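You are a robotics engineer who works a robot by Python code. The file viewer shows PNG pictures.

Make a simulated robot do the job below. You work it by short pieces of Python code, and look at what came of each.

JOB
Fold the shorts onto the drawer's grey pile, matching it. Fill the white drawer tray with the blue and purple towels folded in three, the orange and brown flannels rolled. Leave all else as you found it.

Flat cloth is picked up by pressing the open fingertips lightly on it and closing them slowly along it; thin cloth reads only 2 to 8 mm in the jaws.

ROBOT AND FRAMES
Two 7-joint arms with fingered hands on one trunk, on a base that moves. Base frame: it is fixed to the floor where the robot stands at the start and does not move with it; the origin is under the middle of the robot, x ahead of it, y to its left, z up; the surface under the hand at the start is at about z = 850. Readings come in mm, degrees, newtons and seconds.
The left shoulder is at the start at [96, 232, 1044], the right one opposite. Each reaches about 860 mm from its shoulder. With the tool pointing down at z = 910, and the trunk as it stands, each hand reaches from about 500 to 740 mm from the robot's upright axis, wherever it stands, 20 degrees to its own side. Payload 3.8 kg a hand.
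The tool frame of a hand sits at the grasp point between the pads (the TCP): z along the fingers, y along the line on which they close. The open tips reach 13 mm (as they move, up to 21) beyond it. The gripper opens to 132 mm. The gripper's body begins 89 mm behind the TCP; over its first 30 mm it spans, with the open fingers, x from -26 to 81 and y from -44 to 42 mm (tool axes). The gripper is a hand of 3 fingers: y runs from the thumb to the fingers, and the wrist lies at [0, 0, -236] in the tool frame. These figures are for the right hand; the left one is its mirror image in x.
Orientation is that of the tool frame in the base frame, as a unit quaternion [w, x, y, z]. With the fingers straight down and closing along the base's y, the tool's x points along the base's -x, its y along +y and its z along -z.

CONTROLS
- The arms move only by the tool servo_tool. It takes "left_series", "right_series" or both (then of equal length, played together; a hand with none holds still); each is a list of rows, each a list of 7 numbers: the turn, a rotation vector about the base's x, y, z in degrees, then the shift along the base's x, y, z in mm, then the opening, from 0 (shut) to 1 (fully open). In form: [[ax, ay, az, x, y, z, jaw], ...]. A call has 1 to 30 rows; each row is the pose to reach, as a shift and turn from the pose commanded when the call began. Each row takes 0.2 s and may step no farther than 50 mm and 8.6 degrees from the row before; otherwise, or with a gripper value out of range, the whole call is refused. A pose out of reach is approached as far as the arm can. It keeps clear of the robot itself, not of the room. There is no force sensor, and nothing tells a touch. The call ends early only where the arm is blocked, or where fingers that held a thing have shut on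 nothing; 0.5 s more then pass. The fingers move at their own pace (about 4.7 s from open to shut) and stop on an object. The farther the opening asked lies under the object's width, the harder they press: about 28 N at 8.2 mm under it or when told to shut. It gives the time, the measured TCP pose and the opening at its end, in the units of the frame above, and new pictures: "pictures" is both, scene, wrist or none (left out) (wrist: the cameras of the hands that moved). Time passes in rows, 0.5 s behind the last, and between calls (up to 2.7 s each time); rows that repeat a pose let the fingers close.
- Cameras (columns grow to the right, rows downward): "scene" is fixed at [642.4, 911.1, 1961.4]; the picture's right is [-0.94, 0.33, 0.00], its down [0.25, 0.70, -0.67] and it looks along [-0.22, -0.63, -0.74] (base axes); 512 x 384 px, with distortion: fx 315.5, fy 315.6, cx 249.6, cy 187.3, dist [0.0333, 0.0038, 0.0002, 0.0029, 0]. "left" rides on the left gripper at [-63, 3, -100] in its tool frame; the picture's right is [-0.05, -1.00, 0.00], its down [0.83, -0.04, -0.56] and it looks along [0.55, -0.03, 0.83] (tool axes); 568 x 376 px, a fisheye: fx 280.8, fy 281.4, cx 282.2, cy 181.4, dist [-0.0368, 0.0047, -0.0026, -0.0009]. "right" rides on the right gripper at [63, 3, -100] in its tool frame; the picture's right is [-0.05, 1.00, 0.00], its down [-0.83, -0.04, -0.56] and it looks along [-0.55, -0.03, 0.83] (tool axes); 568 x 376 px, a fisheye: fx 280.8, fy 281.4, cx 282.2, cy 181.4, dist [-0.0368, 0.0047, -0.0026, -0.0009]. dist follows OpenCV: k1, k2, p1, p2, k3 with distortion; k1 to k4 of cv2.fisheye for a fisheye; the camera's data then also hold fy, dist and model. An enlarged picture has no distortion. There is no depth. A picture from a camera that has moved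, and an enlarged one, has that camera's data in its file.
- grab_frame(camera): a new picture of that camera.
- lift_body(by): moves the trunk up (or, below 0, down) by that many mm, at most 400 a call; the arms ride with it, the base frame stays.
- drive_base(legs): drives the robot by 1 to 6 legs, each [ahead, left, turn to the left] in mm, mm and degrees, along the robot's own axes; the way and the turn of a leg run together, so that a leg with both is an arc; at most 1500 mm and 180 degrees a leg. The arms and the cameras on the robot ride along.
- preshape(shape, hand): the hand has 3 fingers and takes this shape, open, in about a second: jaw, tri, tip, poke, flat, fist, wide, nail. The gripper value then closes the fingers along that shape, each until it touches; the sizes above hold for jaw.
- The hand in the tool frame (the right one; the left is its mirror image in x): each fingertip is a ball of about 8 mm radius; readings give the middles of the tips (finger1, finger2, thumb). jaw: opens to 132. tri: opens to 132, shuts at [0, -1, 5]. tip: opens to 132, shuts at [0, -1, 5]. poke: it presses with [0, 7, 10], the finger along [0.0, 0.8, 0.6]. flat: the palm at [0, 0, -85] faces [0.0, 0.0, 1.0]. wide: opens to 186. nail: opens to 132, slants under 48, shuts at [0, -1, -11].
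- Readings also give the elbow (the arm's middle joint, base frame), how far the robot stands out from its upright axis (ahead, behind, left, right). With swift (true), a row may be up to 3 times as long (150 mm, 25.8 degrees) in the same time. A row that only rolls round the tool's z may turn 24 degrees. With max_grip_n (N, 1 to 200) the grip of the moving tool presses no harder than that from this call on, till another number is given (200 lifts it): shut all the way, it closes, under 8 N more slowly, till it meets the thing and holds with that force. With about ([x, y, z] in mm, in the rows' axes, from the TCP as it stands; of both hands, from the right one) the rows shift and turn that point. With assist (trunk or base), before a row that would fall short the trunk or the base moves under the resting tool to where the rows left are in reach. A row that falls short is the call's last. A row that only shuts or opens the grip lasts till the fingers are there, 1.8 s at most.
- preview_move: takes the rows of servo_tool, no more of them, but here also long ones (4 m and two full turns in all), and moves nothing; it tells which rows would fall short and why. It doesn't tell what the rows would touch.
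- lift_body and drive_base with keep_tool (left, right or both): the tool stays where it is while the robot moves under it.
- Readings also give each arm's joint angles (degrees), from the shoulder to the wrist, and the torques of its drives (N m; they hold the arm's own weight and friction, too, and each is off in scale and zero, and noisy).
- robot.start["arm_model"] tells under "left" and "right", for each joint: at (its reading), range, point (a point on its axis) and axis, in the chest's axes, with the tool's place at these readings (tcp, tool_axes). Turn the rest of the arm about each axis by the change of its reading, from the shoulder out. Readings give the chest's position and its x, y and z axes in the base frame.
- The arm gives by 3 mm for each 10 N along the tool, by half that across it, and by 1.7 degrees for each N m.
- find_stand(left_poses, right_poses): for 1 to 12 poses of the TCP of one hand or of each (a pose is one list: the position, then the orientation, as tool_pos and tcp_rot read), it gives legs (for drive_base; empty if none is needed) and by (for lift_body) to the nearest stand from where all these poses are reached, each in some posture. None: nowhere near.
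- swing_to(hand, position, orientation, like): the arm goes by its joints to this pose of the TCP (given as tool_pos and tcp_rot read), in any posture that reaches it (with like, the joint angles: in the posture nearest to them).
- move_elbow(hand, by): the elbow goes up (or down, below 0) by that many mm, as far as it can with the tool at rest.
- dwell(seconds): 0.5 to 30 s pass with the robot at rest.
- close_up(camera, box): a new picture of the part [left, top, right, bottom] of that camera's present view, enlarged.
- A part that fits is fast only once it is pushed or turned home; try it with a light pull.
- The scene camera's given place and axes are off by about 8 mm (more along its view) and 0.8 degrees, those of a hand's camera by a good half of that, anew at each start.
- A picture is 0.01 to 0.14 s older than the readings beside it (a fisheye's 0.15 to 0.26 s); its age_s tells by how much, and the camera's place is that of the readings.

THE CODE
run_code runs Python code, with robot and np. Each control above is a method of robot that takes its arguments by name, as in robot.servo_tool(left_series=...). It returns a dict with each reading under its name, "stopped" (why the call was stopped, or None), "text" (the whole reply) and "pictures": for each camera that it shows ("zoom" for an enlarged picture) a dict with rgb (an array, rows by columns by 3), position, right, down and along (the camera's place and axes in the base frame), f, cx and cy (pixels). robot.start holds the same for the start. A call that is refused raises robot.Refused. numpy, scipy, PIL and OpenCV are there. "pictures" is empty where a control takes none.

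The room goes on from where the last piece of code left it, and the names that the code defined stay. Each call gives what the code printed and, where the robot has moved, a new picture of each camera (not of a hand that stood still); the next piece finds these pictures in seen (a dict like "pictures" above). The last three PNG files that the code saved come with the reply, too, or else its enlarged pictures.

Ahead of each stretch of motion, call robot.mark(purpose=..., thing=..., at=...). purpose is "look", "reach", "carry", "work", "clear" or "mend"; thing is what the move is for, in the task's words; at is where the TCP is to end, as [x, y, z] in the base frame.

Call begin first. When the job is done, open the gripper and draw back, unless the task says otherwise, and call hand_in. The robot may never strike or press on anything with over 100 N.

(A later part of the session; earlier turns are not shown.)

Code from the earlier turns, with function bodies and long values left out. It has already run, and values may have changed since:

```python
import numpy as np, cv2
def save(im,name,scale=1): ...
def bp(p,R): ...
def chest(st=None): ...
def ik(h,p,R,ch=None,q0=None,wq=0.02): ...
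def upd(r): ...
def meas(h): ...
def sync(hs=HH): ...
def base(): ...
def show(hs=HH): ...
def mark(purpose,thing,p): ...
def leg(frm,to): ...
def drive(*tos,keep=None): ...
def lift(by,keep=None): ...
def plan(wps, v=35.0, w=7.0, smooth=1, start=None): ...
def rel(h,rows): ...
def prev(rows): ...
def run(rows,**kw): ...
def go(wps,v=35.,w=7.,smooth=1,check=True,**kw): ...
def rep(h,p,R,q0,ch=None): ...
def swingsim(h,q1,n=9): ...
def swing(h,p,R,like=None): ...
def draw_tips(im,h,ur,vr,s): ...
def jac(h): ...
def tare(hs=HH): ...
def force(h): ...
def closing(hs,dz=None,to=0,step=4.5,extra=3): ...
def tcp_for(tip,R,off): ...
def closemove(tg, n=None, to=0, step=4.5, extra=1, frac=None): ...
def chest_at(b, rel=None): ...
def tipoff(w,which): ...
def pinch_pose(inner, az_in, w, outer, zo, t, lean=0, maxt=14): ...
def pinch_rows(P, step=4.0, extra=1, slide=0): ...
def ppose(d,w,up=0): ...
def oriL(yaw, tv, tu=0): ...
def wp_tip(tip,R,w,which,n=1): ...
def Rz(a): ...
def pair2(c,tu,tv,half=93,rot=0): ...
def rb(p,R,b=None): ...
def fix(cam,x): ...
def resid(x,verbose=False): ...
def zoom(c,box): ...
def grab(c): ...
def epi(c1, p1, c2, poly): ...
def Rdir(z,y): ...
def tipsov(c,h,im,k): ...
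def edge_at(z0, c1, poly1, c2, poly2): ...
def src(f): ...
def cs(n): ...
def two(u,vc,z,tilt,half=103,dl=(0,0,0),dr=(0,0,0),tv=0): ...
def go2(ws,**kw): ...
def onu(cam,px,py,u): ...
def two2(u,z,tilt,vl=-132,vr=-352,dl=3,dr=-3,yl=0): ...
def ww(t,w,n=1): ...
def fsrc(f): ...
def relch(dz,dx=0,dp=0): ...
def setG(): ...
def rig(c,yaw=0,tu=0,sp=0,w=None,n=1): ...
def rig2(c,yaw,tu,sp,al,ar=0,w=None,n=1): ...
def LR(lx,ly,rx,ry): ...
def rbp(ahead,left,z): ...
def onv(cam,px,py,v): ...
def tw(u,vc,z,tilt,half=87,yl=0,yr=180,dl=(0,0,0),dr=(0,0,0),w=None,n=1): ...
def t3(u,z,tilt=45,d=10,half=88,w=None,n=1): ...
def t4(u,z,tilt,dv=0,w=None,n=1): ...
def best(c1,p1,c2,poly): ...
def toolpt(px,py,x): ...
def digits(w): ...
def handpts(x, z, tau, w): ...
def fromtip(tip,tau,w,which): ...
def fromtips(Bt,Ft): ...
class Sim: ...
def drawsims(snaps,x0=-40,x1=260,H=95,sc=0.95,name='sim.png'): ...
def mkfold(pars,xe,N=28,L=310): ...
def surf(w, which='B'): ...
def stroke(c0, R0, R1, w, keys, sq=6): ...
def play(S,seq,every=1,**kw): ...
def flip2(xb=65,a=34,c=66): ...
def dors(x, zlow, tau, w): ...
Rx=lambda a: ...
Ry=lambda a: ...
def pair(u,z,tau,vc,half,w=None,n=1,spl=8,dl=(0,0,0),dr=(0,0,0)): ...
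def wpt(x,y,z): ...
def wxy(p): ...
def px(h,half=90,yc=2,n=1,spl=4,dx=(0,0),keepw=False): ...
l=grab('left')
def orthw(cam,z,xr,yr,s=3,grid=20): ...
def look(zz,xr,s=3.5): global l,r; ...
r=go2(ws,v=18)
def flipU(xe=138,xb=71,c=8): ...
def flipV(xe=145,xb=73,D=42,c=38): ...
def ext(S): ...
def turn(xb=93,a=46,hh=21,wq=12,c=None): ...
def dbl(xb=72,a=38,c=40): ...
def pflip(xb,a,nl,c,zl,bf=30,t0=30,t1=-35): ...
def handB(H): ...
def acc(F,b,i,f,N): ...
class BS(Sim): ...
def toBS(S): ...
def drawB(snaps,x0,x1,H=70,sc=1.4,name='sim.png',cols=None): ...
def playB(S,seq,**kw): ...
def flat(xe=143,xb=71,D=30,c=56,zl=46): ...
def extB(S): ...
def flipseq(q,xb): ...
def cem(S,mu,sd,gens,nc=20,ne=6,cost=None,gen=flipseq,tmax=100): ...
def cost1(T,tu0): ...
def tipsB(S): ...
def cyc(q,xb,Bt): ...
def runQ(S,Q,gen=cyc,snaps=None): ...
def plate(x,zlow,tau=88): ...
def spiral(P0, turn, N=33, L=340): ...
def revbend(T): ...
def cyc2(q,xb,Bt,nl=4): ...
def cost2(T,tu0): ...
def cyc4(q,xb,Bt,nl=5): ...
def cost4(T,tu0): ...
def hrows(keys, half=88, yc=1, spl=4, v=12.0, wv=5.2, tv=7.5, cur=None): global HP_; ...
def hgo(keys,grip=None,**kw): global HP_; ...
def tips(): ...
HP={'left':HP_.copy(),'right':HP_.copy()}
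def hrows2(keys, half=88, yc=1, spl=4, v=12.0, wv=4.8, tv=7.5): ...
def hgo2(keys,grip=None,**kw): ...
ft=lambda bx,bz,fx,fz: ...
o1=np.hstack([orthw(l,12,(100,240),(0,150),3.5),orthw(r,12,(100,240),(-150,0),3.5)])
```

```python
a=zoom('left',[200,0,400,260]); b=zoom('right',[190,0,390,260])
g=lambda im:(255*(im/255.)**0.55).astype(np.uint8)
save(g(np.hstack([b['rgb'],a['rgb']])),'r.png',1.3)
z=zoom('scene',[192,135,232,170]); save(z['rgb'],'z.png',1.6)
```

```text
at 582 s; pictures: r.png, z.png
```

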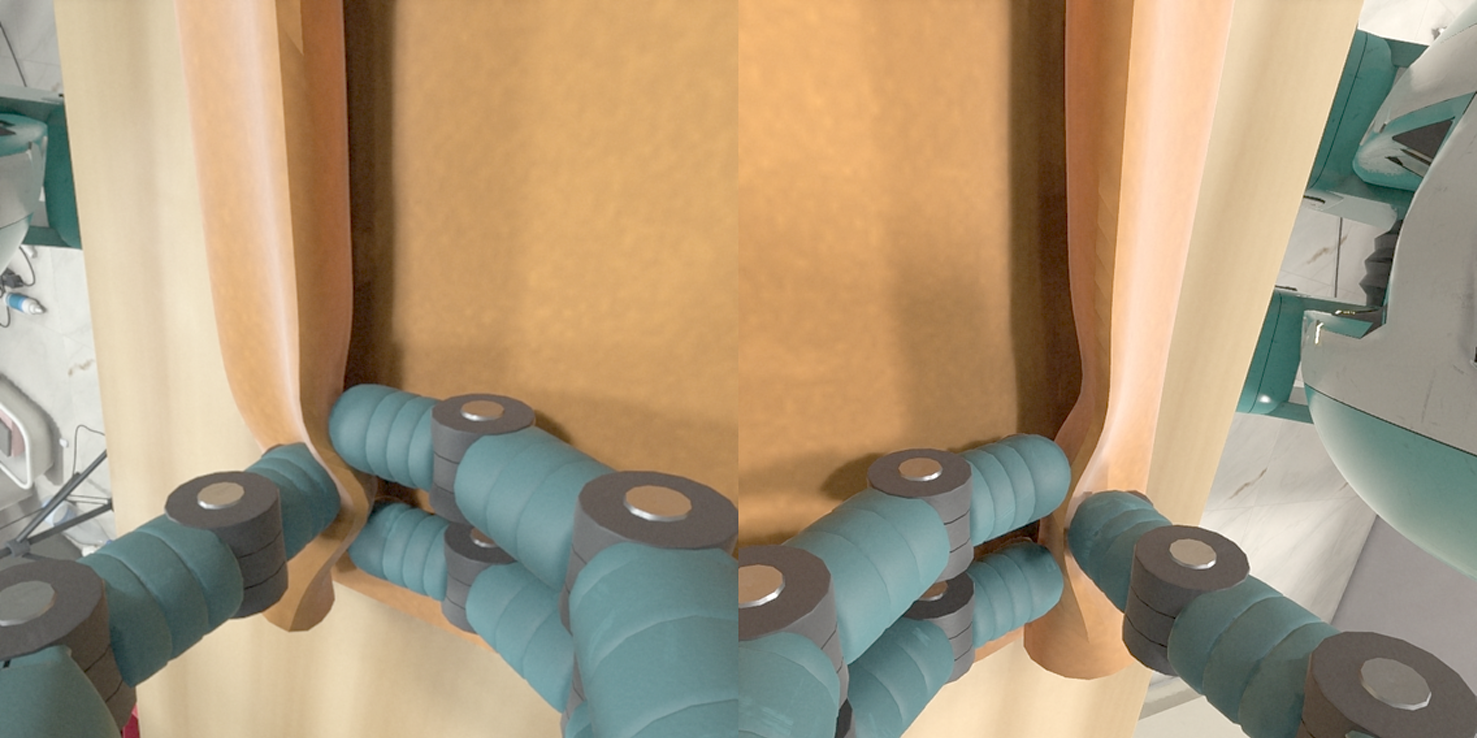

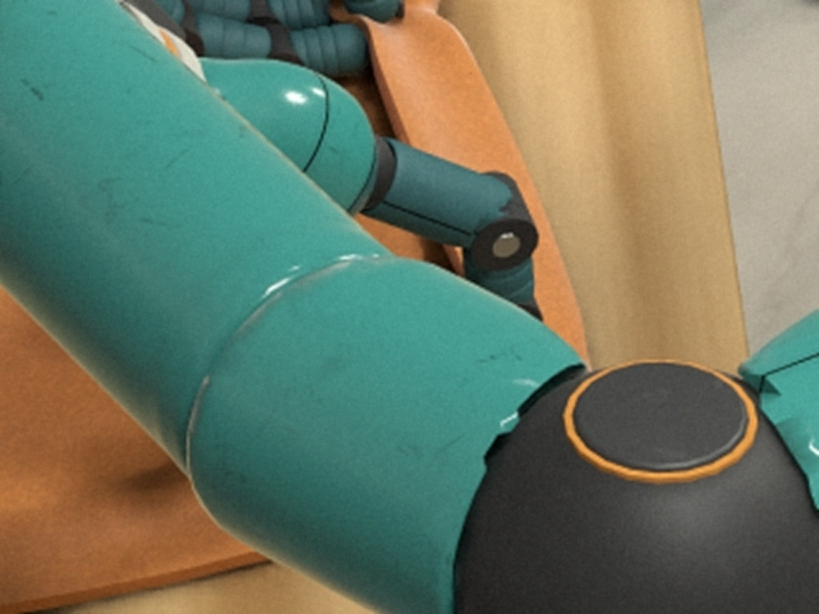

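```python
mark('work','orange flannel',tuple(wpt(182,-87,28)))
hgo2([(ft(162,22,188,13.5),None,2,13),(ft(161,20,200,15),None,3),(ft(161,20,204,28),None,3)],half=87.5,spl=5)
tips();look(12,(100,260))
z=zoom('scene',[192,135,232,170]); save(z['rgb'],'z.png',1.6)
```

```text
9 rows: every row is in reach
left w 27.0 tcp [182.2  89.2  29.5] [[203.0, 77.4, 30.0], [204.0, 100.7, 27.7], [159.8, 89.5, 21.6]] F [-0.5  0.3  1.3]
right w 26.5 tcp [183.6 -88.   28.6] [[205.6, -75.8, 29.2], [206.8, -99.2, 27.1], [162.0, -87.5, 20.7]] F [-1.4 -1.8  1.7]
at 585 s; pictures: scene, right, left, o.png, z.png
```

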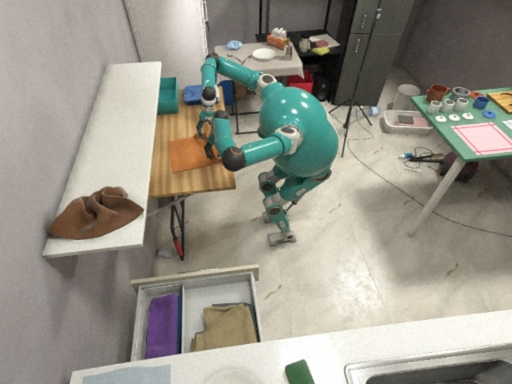

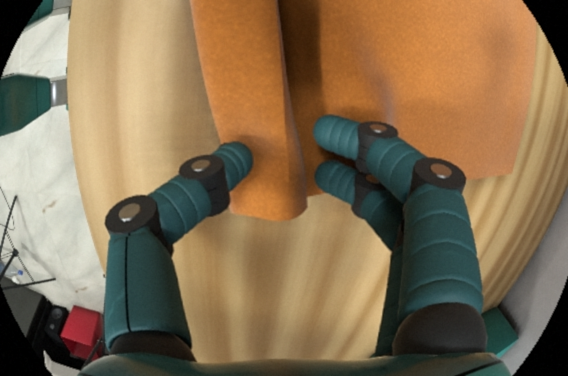

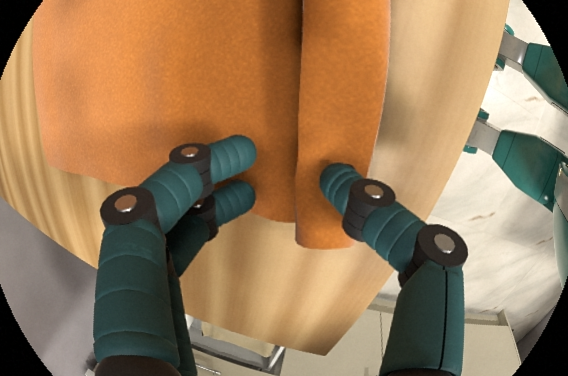

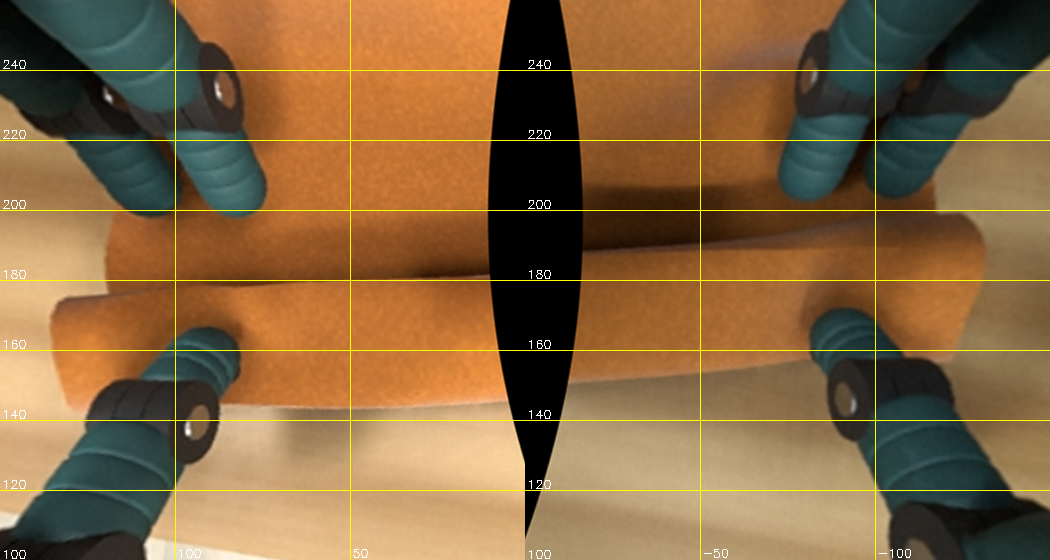

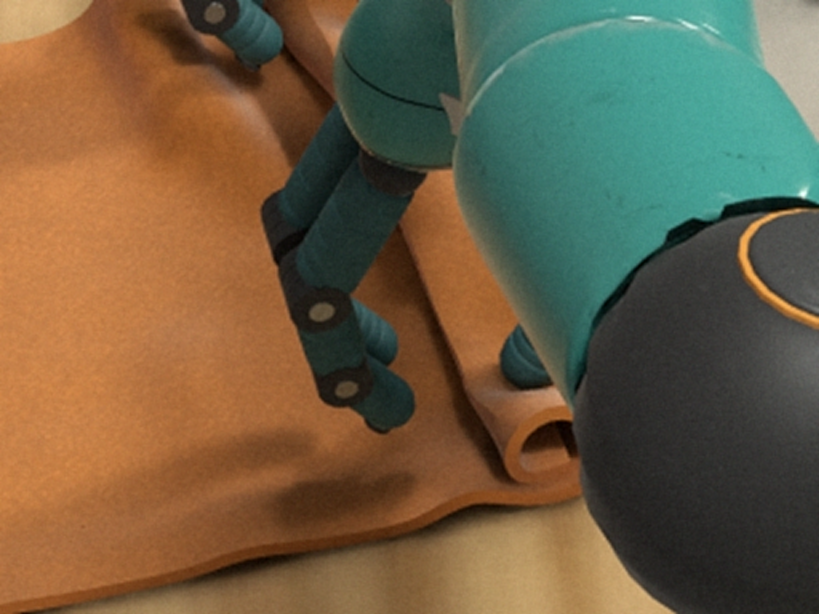

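```python
PARS=[(12,.5,.6,1,0,0),(13.5,.4,.5,1,0,0),(13.5,.45,.8,1.2,0,0),(14.5,.5,.7,1,0,0),(13,.6,1.0,1.2,0,0)]
S=BS(PARS,340,43);S.X[:]=spiral(62,400,N=43);S.H=np.tile(fromtips((100,40),(150,60)),(5,1)).astype(float);S.go(fromtips((100,21),(150,40)),.2);S.go(S.H,.5);print(ext(S),S.turn());Sr=S.copy()
def flipR(xb,nl,bf=28,c=58,zl=45,ze=None,pull=12):
    # nl layers under the fingers before the turn
    zF=4*nl+7;we=4*nl-4;t=np.degrees(np.arcsin(min(.6,(zF-10.5)/(17+we))));h=fromtip((xb+bf,zF),t,we,'F');x0=h[0];ze=ze or 4*nl+14;xp=x0-pull-12
    return [(fromtips((xb-14,34),(xb+bf,zF+3)),.15),(fromtips((xb-14,9),(xb+bf,zF)),.2),(h,.4),(h[:3]+[0],.15),((x0-2,zl*.7,8,0),.2),((x0-pull,zl,0,0),.2),((xp+c*.55,zl+2,-20,0),.25),((xp+c*.85,zl-9,-33,0),.2),((xp+c,ze,-37,0),.2),
      (fromtips((xp+c-12,ze-1),(xp+c+26,ze-9)),.3),(fromtips((xp+c-12,4*nl+12),(xp+c+32,ze+6)),.2)]
xb=extB(Sr)[0].mean();S=playB(Sr.copy(),flipR(xb,3),x0=50,x1=230,sc=1.55);print(ext(S));Sr3=S.copy()
```

```text
[(78, 118, 15, 354), (78, 118, 15, 354), (78, 118, 15, 354), (78, 118, 15, 354), (78, 118, 15, 354)] [360. 360. 360. 360. 360.]
[(97, 146, 19, 346), (79, 119, 16, 378), (77, 115, 16, 375), (81, 121, 17, 378), (76, 116, 16, 374)]
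at 585 s; pictures: sim.png
```

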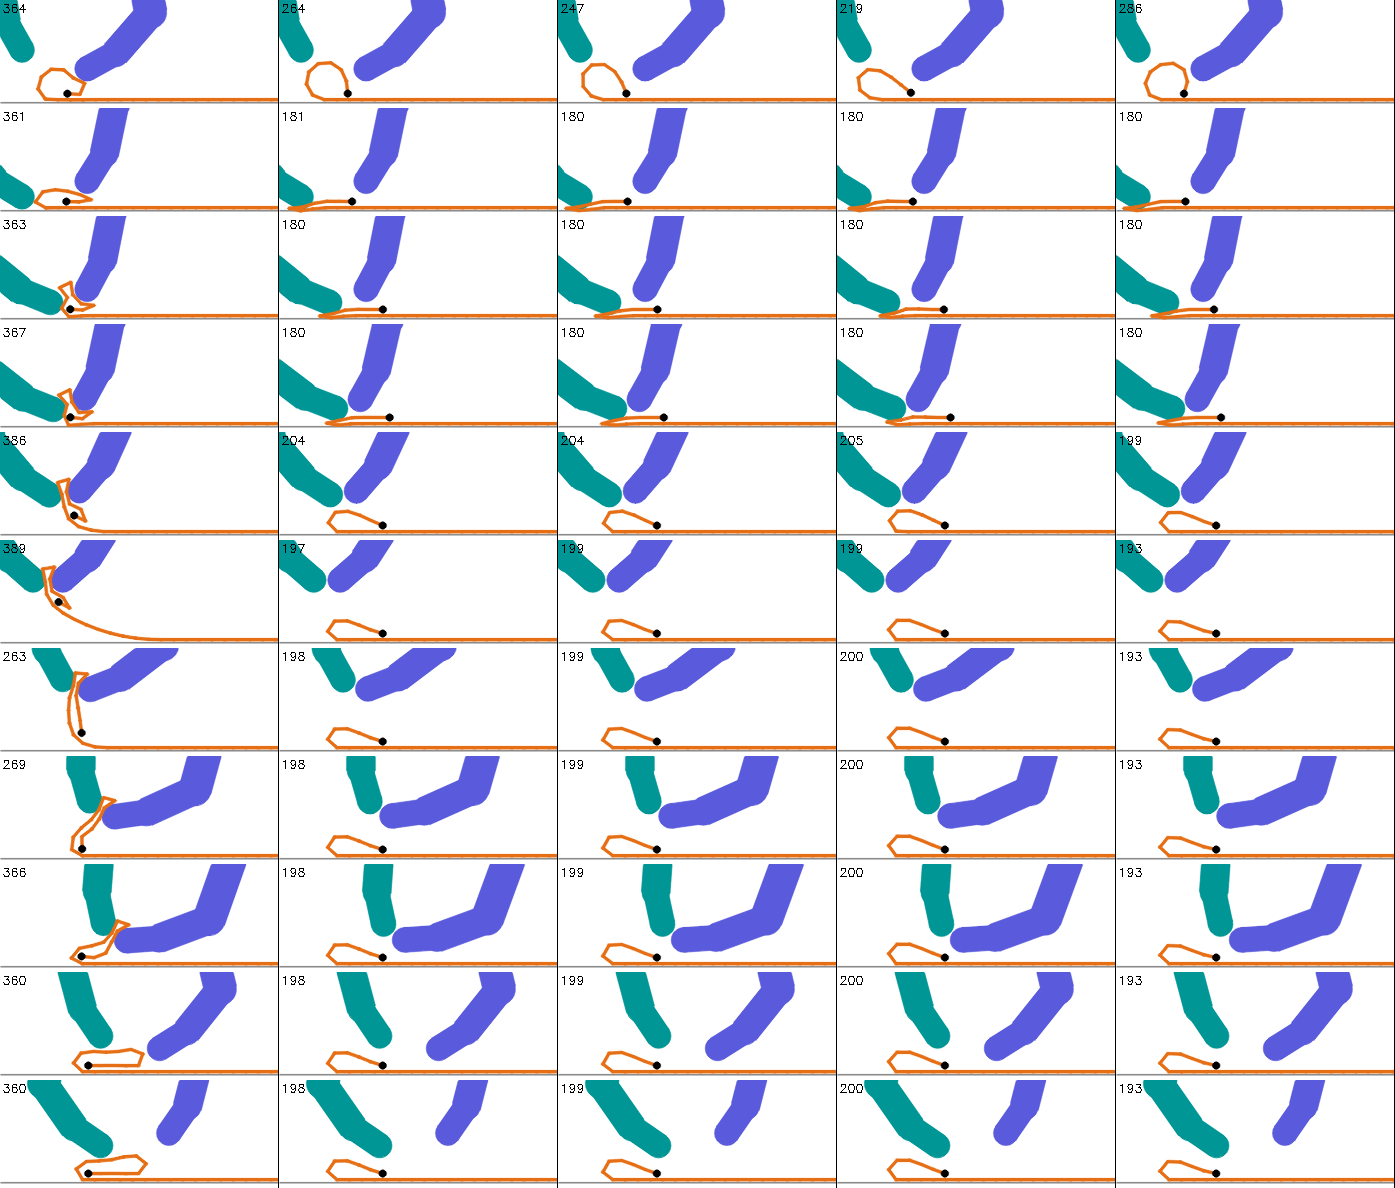

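```python
mark('work','orange flannel',tuple(wpt(205,-87,40)))
hgo2([(dors(166,14,17,27),dors(170,13.5,17,27),2),(dors(190,14.5,42,27),dors(200,14,42,27),5)],half=87.5,spl=5)
tips();look(12,(110,270))
z=zoom('scene',[192,140,228,170]); save(z['rgb'],'z.png',1.6)
```

```text
7 rows: left hand would fall short: row 7 (row 7: joint 4, 6 at its end (1 is at the shoulder); short by 4.0 mm and 7.0 degrees; the last pose is in reach with the trunk moved by 100.0 mm; with assist the robot looks for a place from which the rows are in reach)
NOT RUN
left w 27.0 tcp [182.2  89.2  29.5] [[203.0, 77.4, 30.0], [204.0, 100.7, 27.7], [159.8, 89.5, 21.6]] F [-0.5  0.3  1.3]
right w 26.5 tcp [183.6 -88.   28.6] [[205.6, -75.8, 29.2], [206.8, -99.2, 27.1], [162.0, -87.5, 20.7]] F [-1.4 -1.8  1.7]
at 585 s; pictures: scene, o.png, z.png
```

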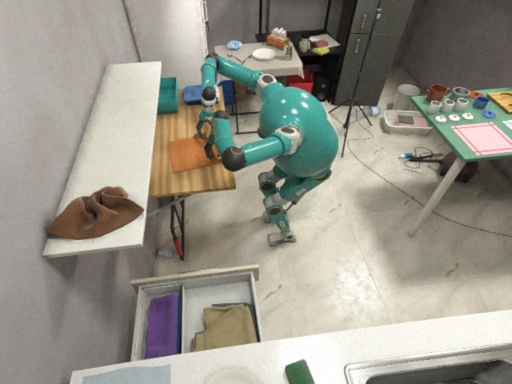

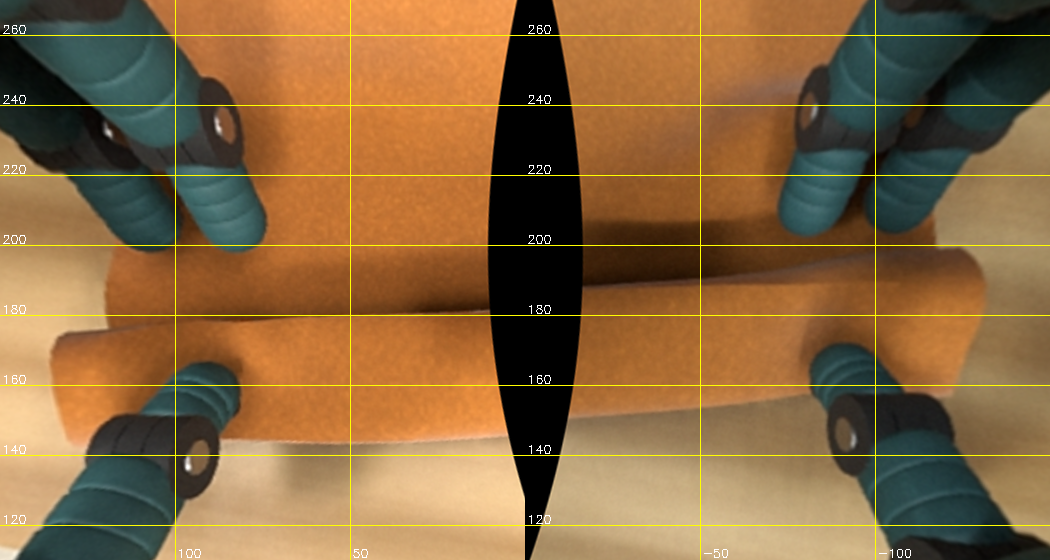

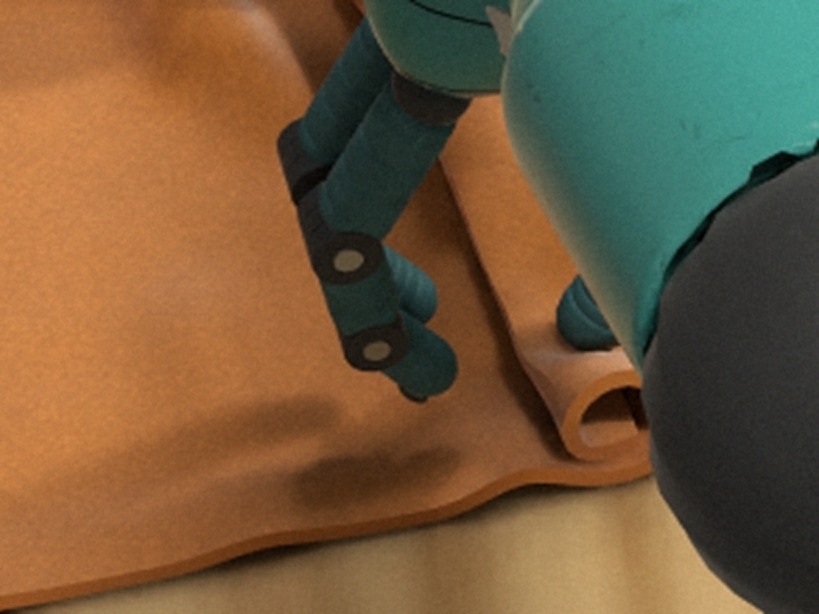

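```python
hgo2([(dors(165,14,15,27),dors(169,13.5,15,27),2),(dors(188,14,32,27),dors(198,13.5,32,27),5)],half=87.5,spl=5)
tips();look(12,(110,270))
z=zoom('scene',[192,140,228,170]); save(z['rgb'],'z.png',1.6)
```

```text
7 rows: every row is in reach
left w 26.2 tcp [204.6  89.4  38.5] [[223.8, 77.5, 46.6], [225.6, 100.8, 44.8], [186.6, 89.6, 22.9]] F [-3.2  0.9  4.4]
right w 26.5 tcp [216.  -87.9  36.3] [[236.3, -75.8, 44.9], [238.1, -99.1, 43.4], [198.8, -87.4, 21.1]] F [-2.9 -2.   3.4]
at 587 s; pictures: scene, right, left, o.png, z.png
```

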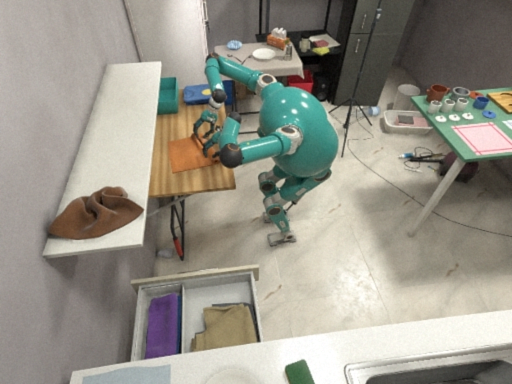

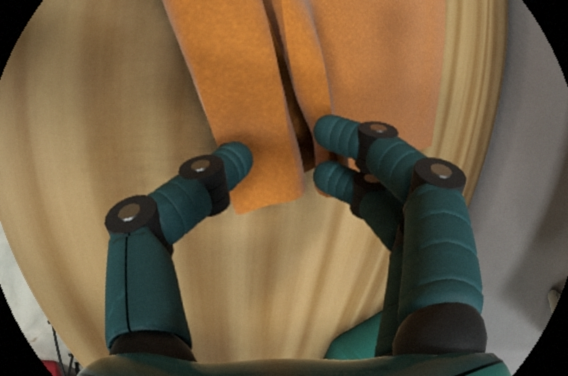

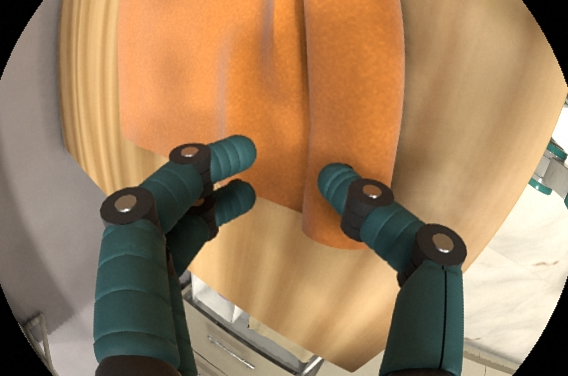

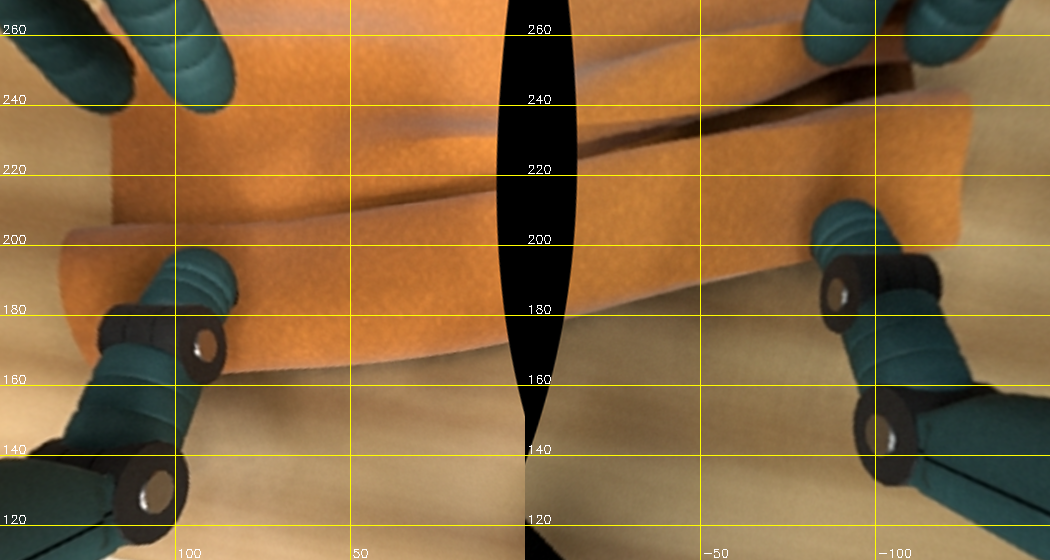

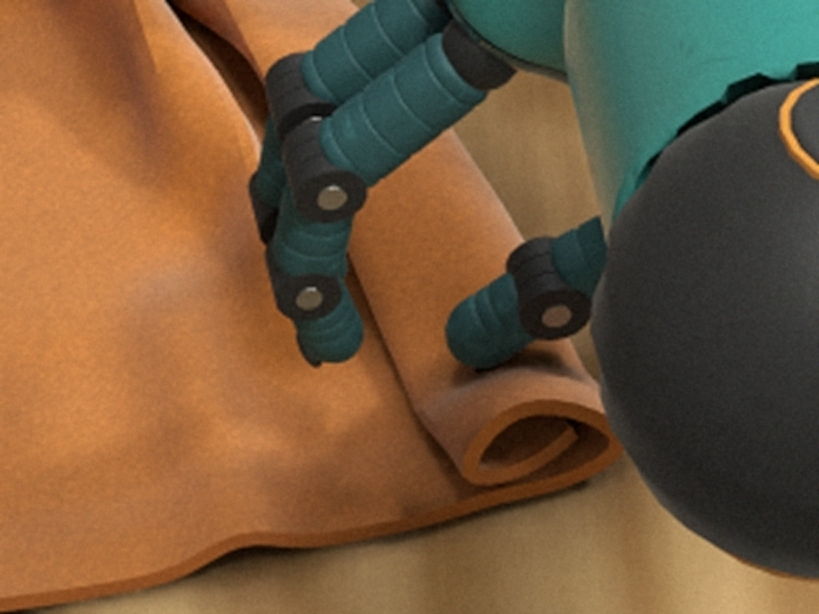

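```python
mark('work','orange flannel',tuple(wpt(207,-87,18)))
hl=HP['left'].copy()
hgo2([(hl,ft(196,34,236,48),2),(hl,ft(181,30,229,36),2)],half=87.5,spl=5)
tips();look(14,(130,290))
z=zoom('scene',[185,125,228,170]); save(z['rgb'],'z.png',1.6)
```

```text
4 rows: every row is in reach
left w 26.2 tcp [204.8  89.3  37.8] [[224.0, 77.4, 45.8], [225.7, 100.7, 44.2], [186.9, 89.6, 22.2]] F [-0.7 -1.4 -0.4]
right w 30.8 tcp [205.8 -88.1  37.4] [[230.7, -74.7, 37.0], [230.6, -99.1, 34.1], [181.9, -87.5, 30.0]] F [-1.8 -1.7  0.5]
at 588 s; pictures: scene, right, o.png, z.png
```

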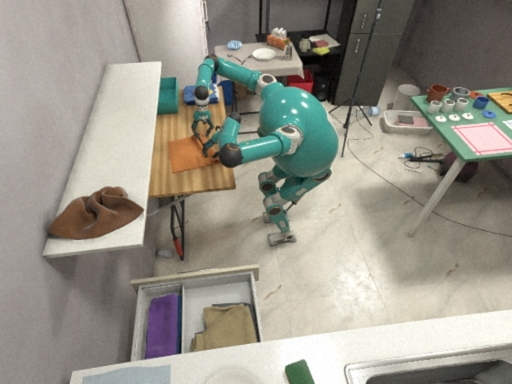

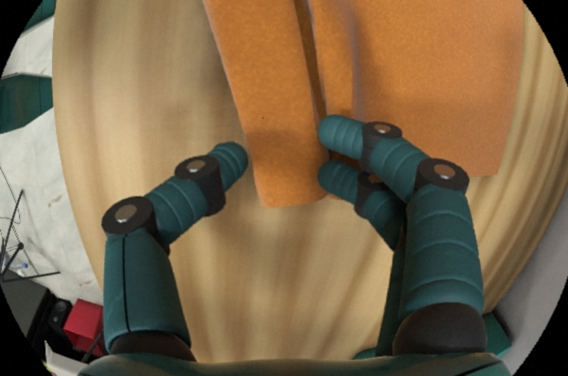

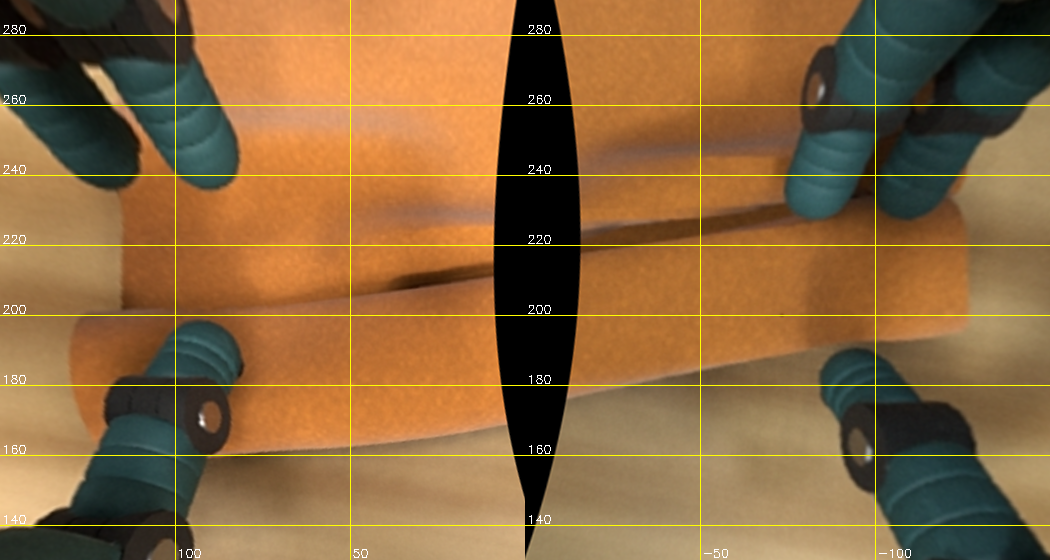

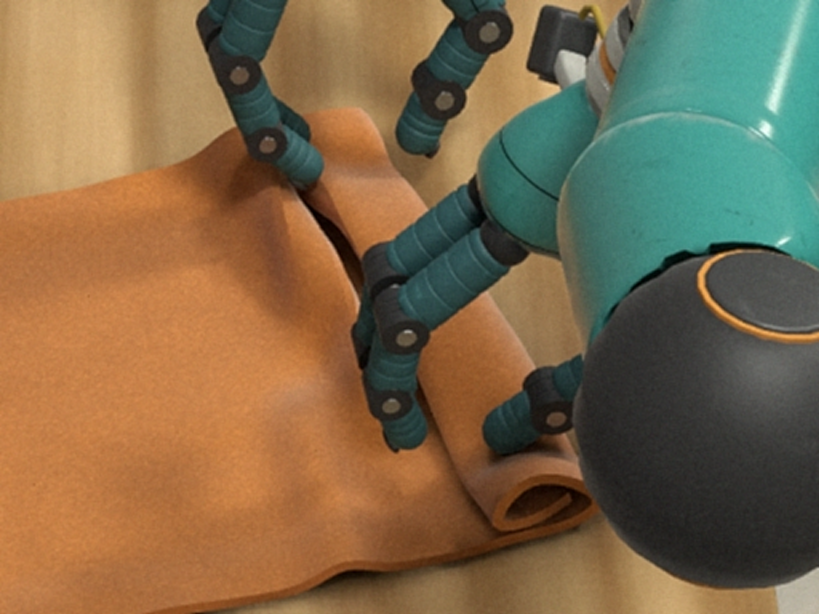

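```python
mark('work','orange flannel',tuple(wpt(208,-87,20)))
hgo2([(ft(184,35,225,52),ft(178,28,225,36),2),(ft(144,30,191,36),ft(175,26,222,34),4),(ft(144,9,190,18.8),ft(175,9,221,18.8),3)],half=87.5,spl=5)
hgo2([(ft(167,10.5,188,18.8),ft(198,10.5,219,18.8),6,'close'),(ft(167,10.5,188,18.8),ft(198,10.5,219,18.8),2,0)],half=87.5,spl=5,grip=16)
tips();look(16,(130,290))
z=zoom('scene',[185,125,228,170]); save(z['rgb'],'z.png',1.6)
```

```text
9 rows: every row is in reach
8 rows: every row is in reach
left w 11.2 tcp [176.1  88.7  20. ] [[185.8, 76.4, 20.7], [187.7, 99.5, 19.1], [169.0, 89.0, 16.5]] F [-0.5  0.3  4.2]
right w 9.8 tcp [207.6 -88.   19.8] [[216.9, -76.0, 20.2], [219.1, -99.2, 19.2], [201.3, -88.5, 15.0]] F [-2.9 -1.   5.1]
at 592 s; pictures: scene, right, left, o.png, z.png
```

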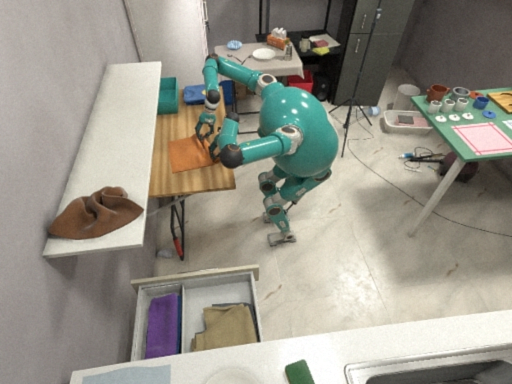

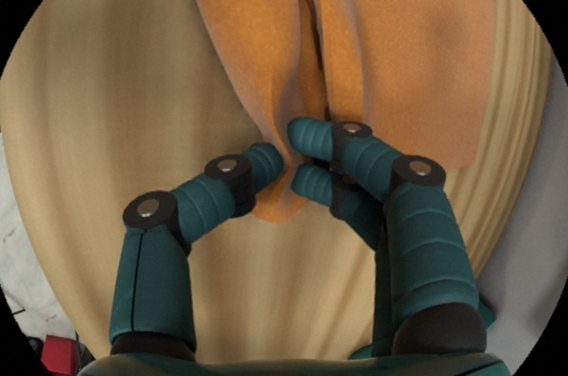

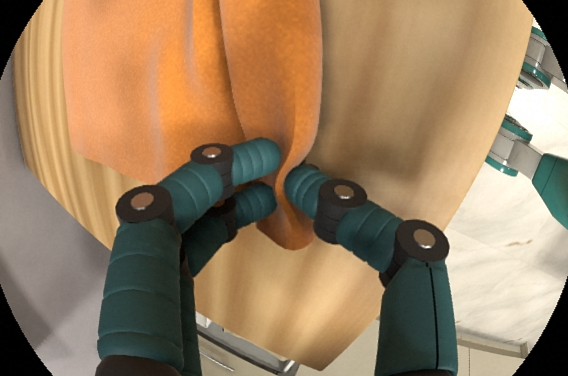

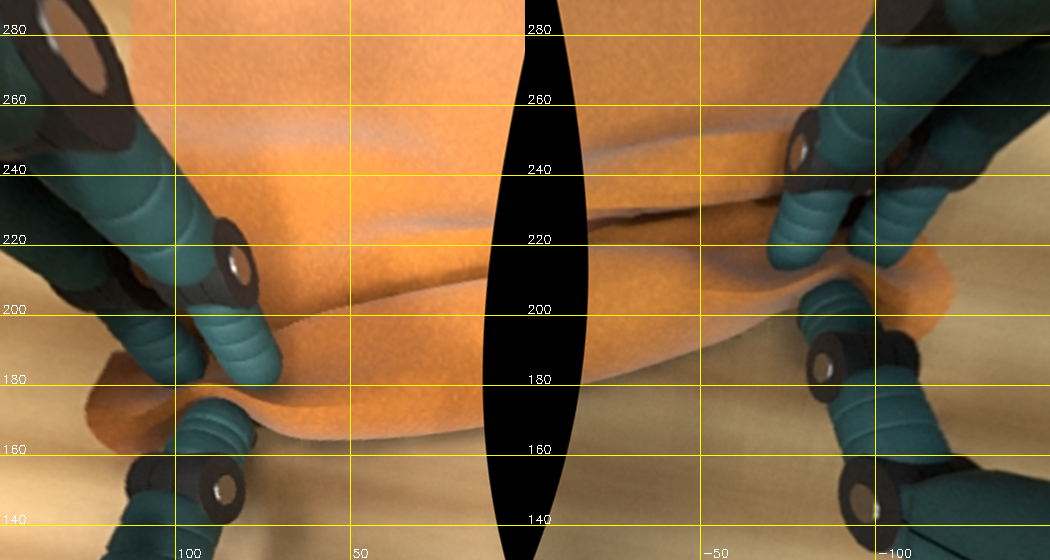

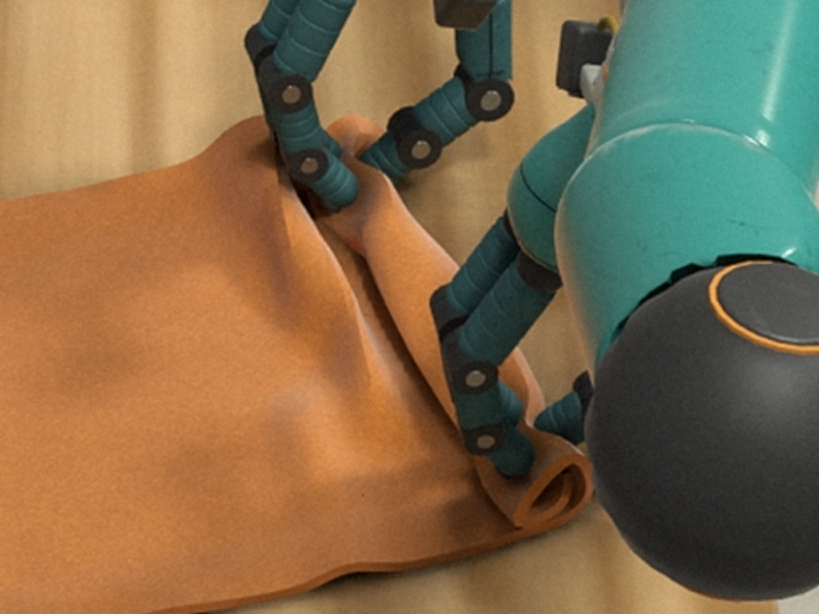

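```python
mark('work','orange flannel',tuple(wpt(178,-87,47)))
hgo2([((172,27,18,5),(198,28,18,5),2,0),((152,31,12,5),(152,31,12,5),4,0),((160,43,-4,5),None,2,0),((177,47,-20,5),None,2,0)],half=88.5,spl=5)
tips();look(20,(110,270))
z=zoom('scene',[175,125,235,175]); save(z['rgb'],'z.png',1.6)
```

```text
12 rows: every row is in reach
left w 7.0 tcp [177.2  89.8  48. ] [[183.6, 77.4, 42.3], [183.0, 101.5, 40.1], [168.3, 89.7, 49.6]] F [-0.7 -1.3 -2.6]
right w 8.0 tcp [177.5 -89.1  46.4] [[184.3, -76.3, 40.3], [183.8, -101.0, 39.7], [168.3, -88.7, 47.5]] F [ 0.1  0.4 -5.4]
at 595 s; pictures: scene, right, left, o.png, z.png
```

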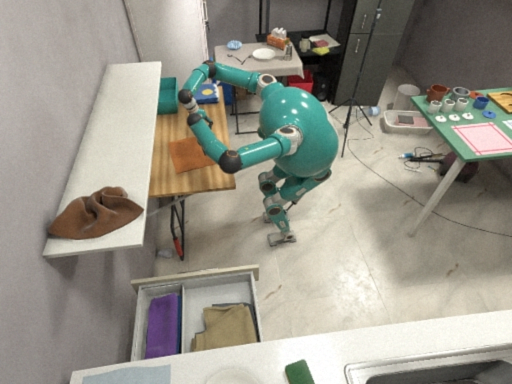

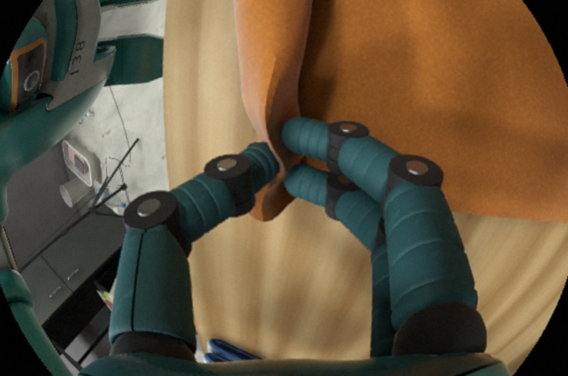

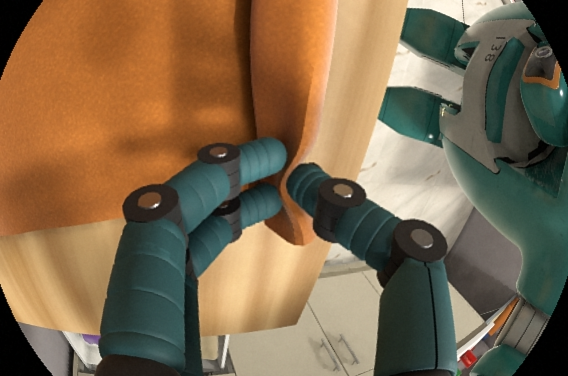

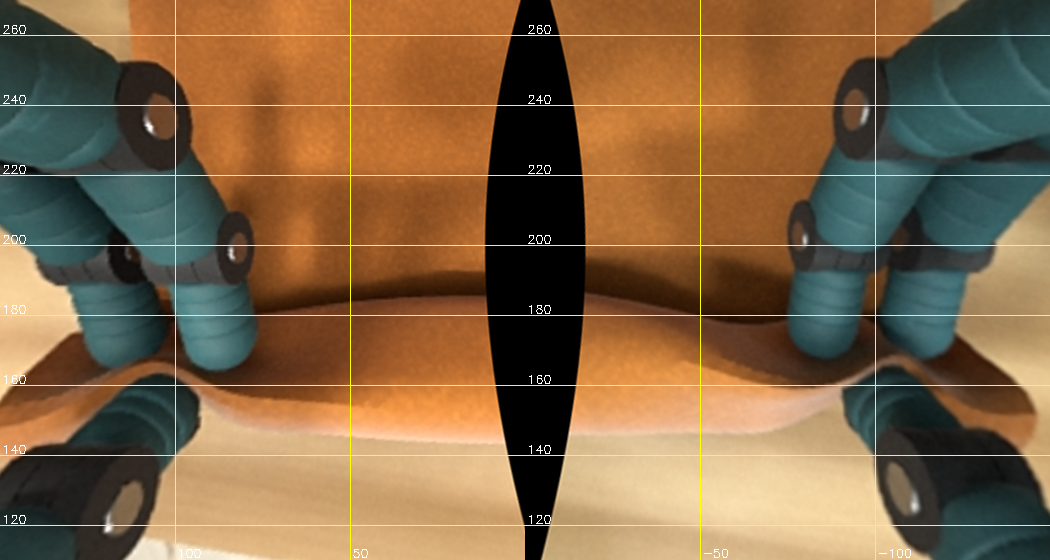

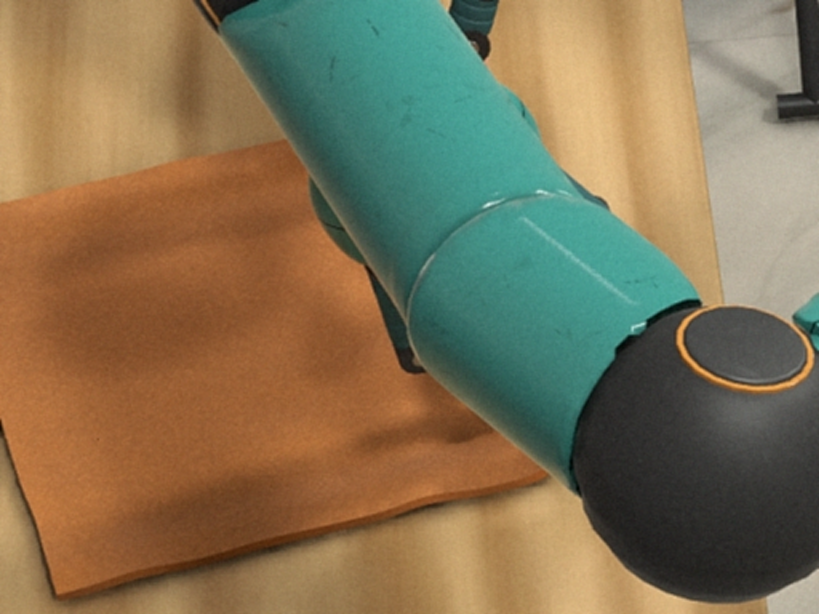

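```python
mark('work','orange flannel',tuple(wpt(222,-87,34)))
hgo2([((196,41,-32,5),None,2,0),((208,33,-37,5),None,2,0),((214,28,-37,5),None,1,0),(ft(203,29,229,17.5),None,2,13),(ft(203,26.5,242,21),None,3),(ft(203,26.5,246,36),None,3)],half=88.5,spl=5)
tips();look(16,(140,300))
z=zoom('scene',[185,125,228,170]); save(z['rgb'],'z.png',1.6)
```

```text
13 rows: every row is in reach
left w 25.5 tcp [224.   89.9  36.2] [[246.2, 77.2, 36.6], [245.7, 101.3, 34.9], [202.6, 89.5, 26.1]] F [-1.5 -1.2 -0.4]
right w 27.5 tcp [224.8 -89.1  35.7] [[246.4, -76.7, 36.4], [246.7, -100.3, 32.9], [202.7, -88.7, 26.0]] F [-2.7 -2.3  0.9]
at 598 s; pictures: scene, right, left, o.png, z.png
```

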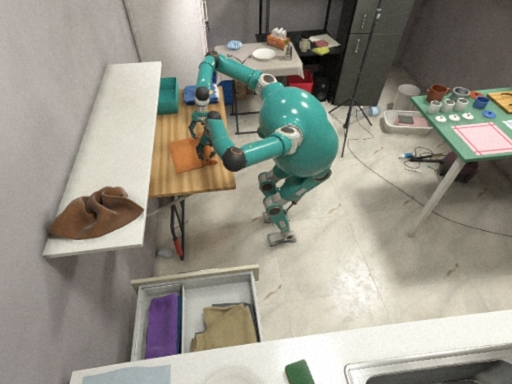

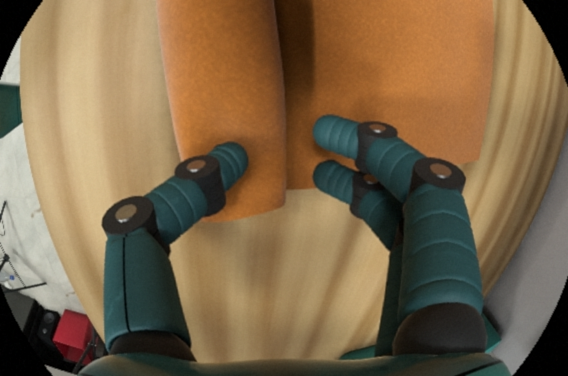

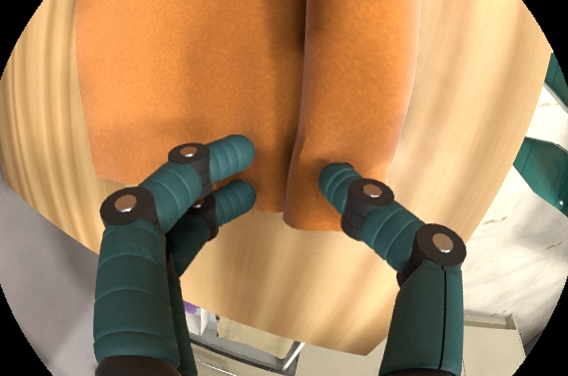

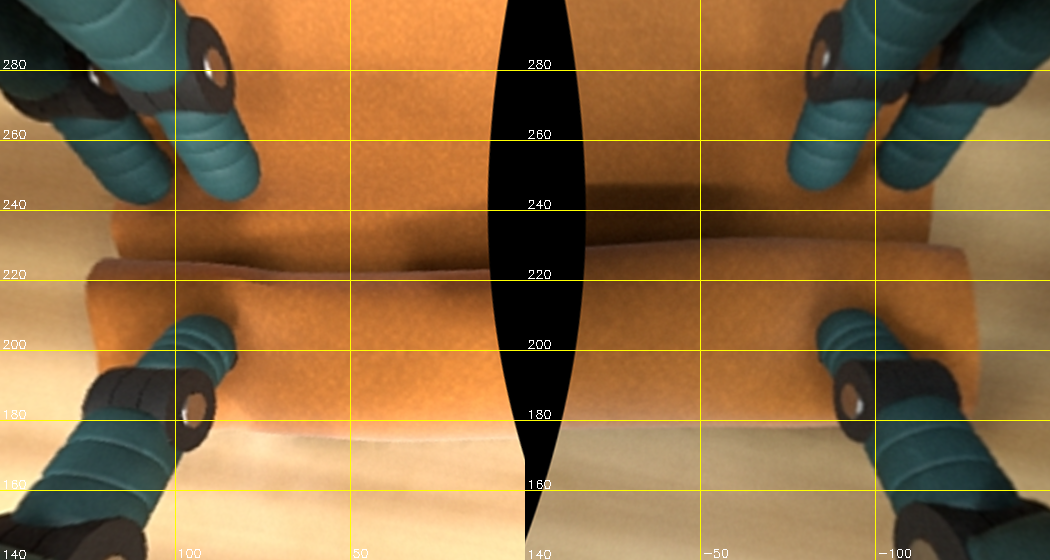

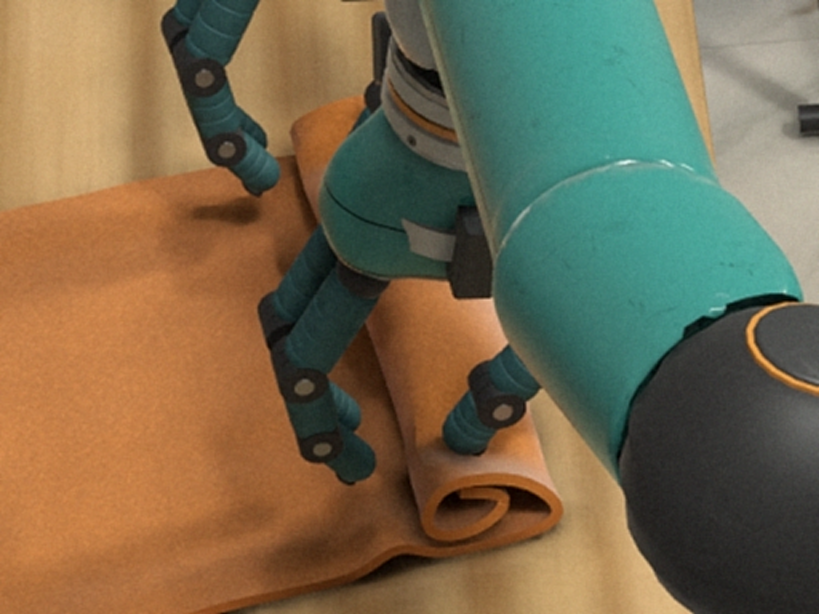

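```python
mark('work','orange flannel',tuple(wpt(206,-87,24)))
hl=HP['left'].copy();gr=ft(180,15,222,24.5);gl=ft(178,15,217,24.5)
hgo2([(hl,ft(198,40,238,46),1),(hl,ft(180,36,221,43),2),(hl,ft(179,15,223,24.5),3),
      (ft(197,40,236,46),ft(179,15,223,24.5),1),(ft(177,36,215,43),ft(179,15,223,24.5),2),(ft(176,15,218,24.5),ft(179,15,223,24.5),3)],half=88,spl=5)
tips();look(16,(140,300))
z=zoom('scene',[192,140,228,170]); save(z['rgb'],'z.png',1.6)
```

```text
14 rows: every row is in reach
left w 25.2 tcp [195.7  89.4  25.1] [[218.2, 76.9, 25.2], [217.4, 100.8, 23.8], [175.7, 90.3, 16.3]] F [-1.6  2.   2.8]
right w 26.8 tcp [201.6 -88.5  25.4] [[224.7, -75.6, 26.0], [223.7, -99.9, 23.0], [179.9, -88.5, 16.2]] F [-2.7 -2.5  6.5]
at 602 s; pictures: scene, right, left, o.png, z.png
```

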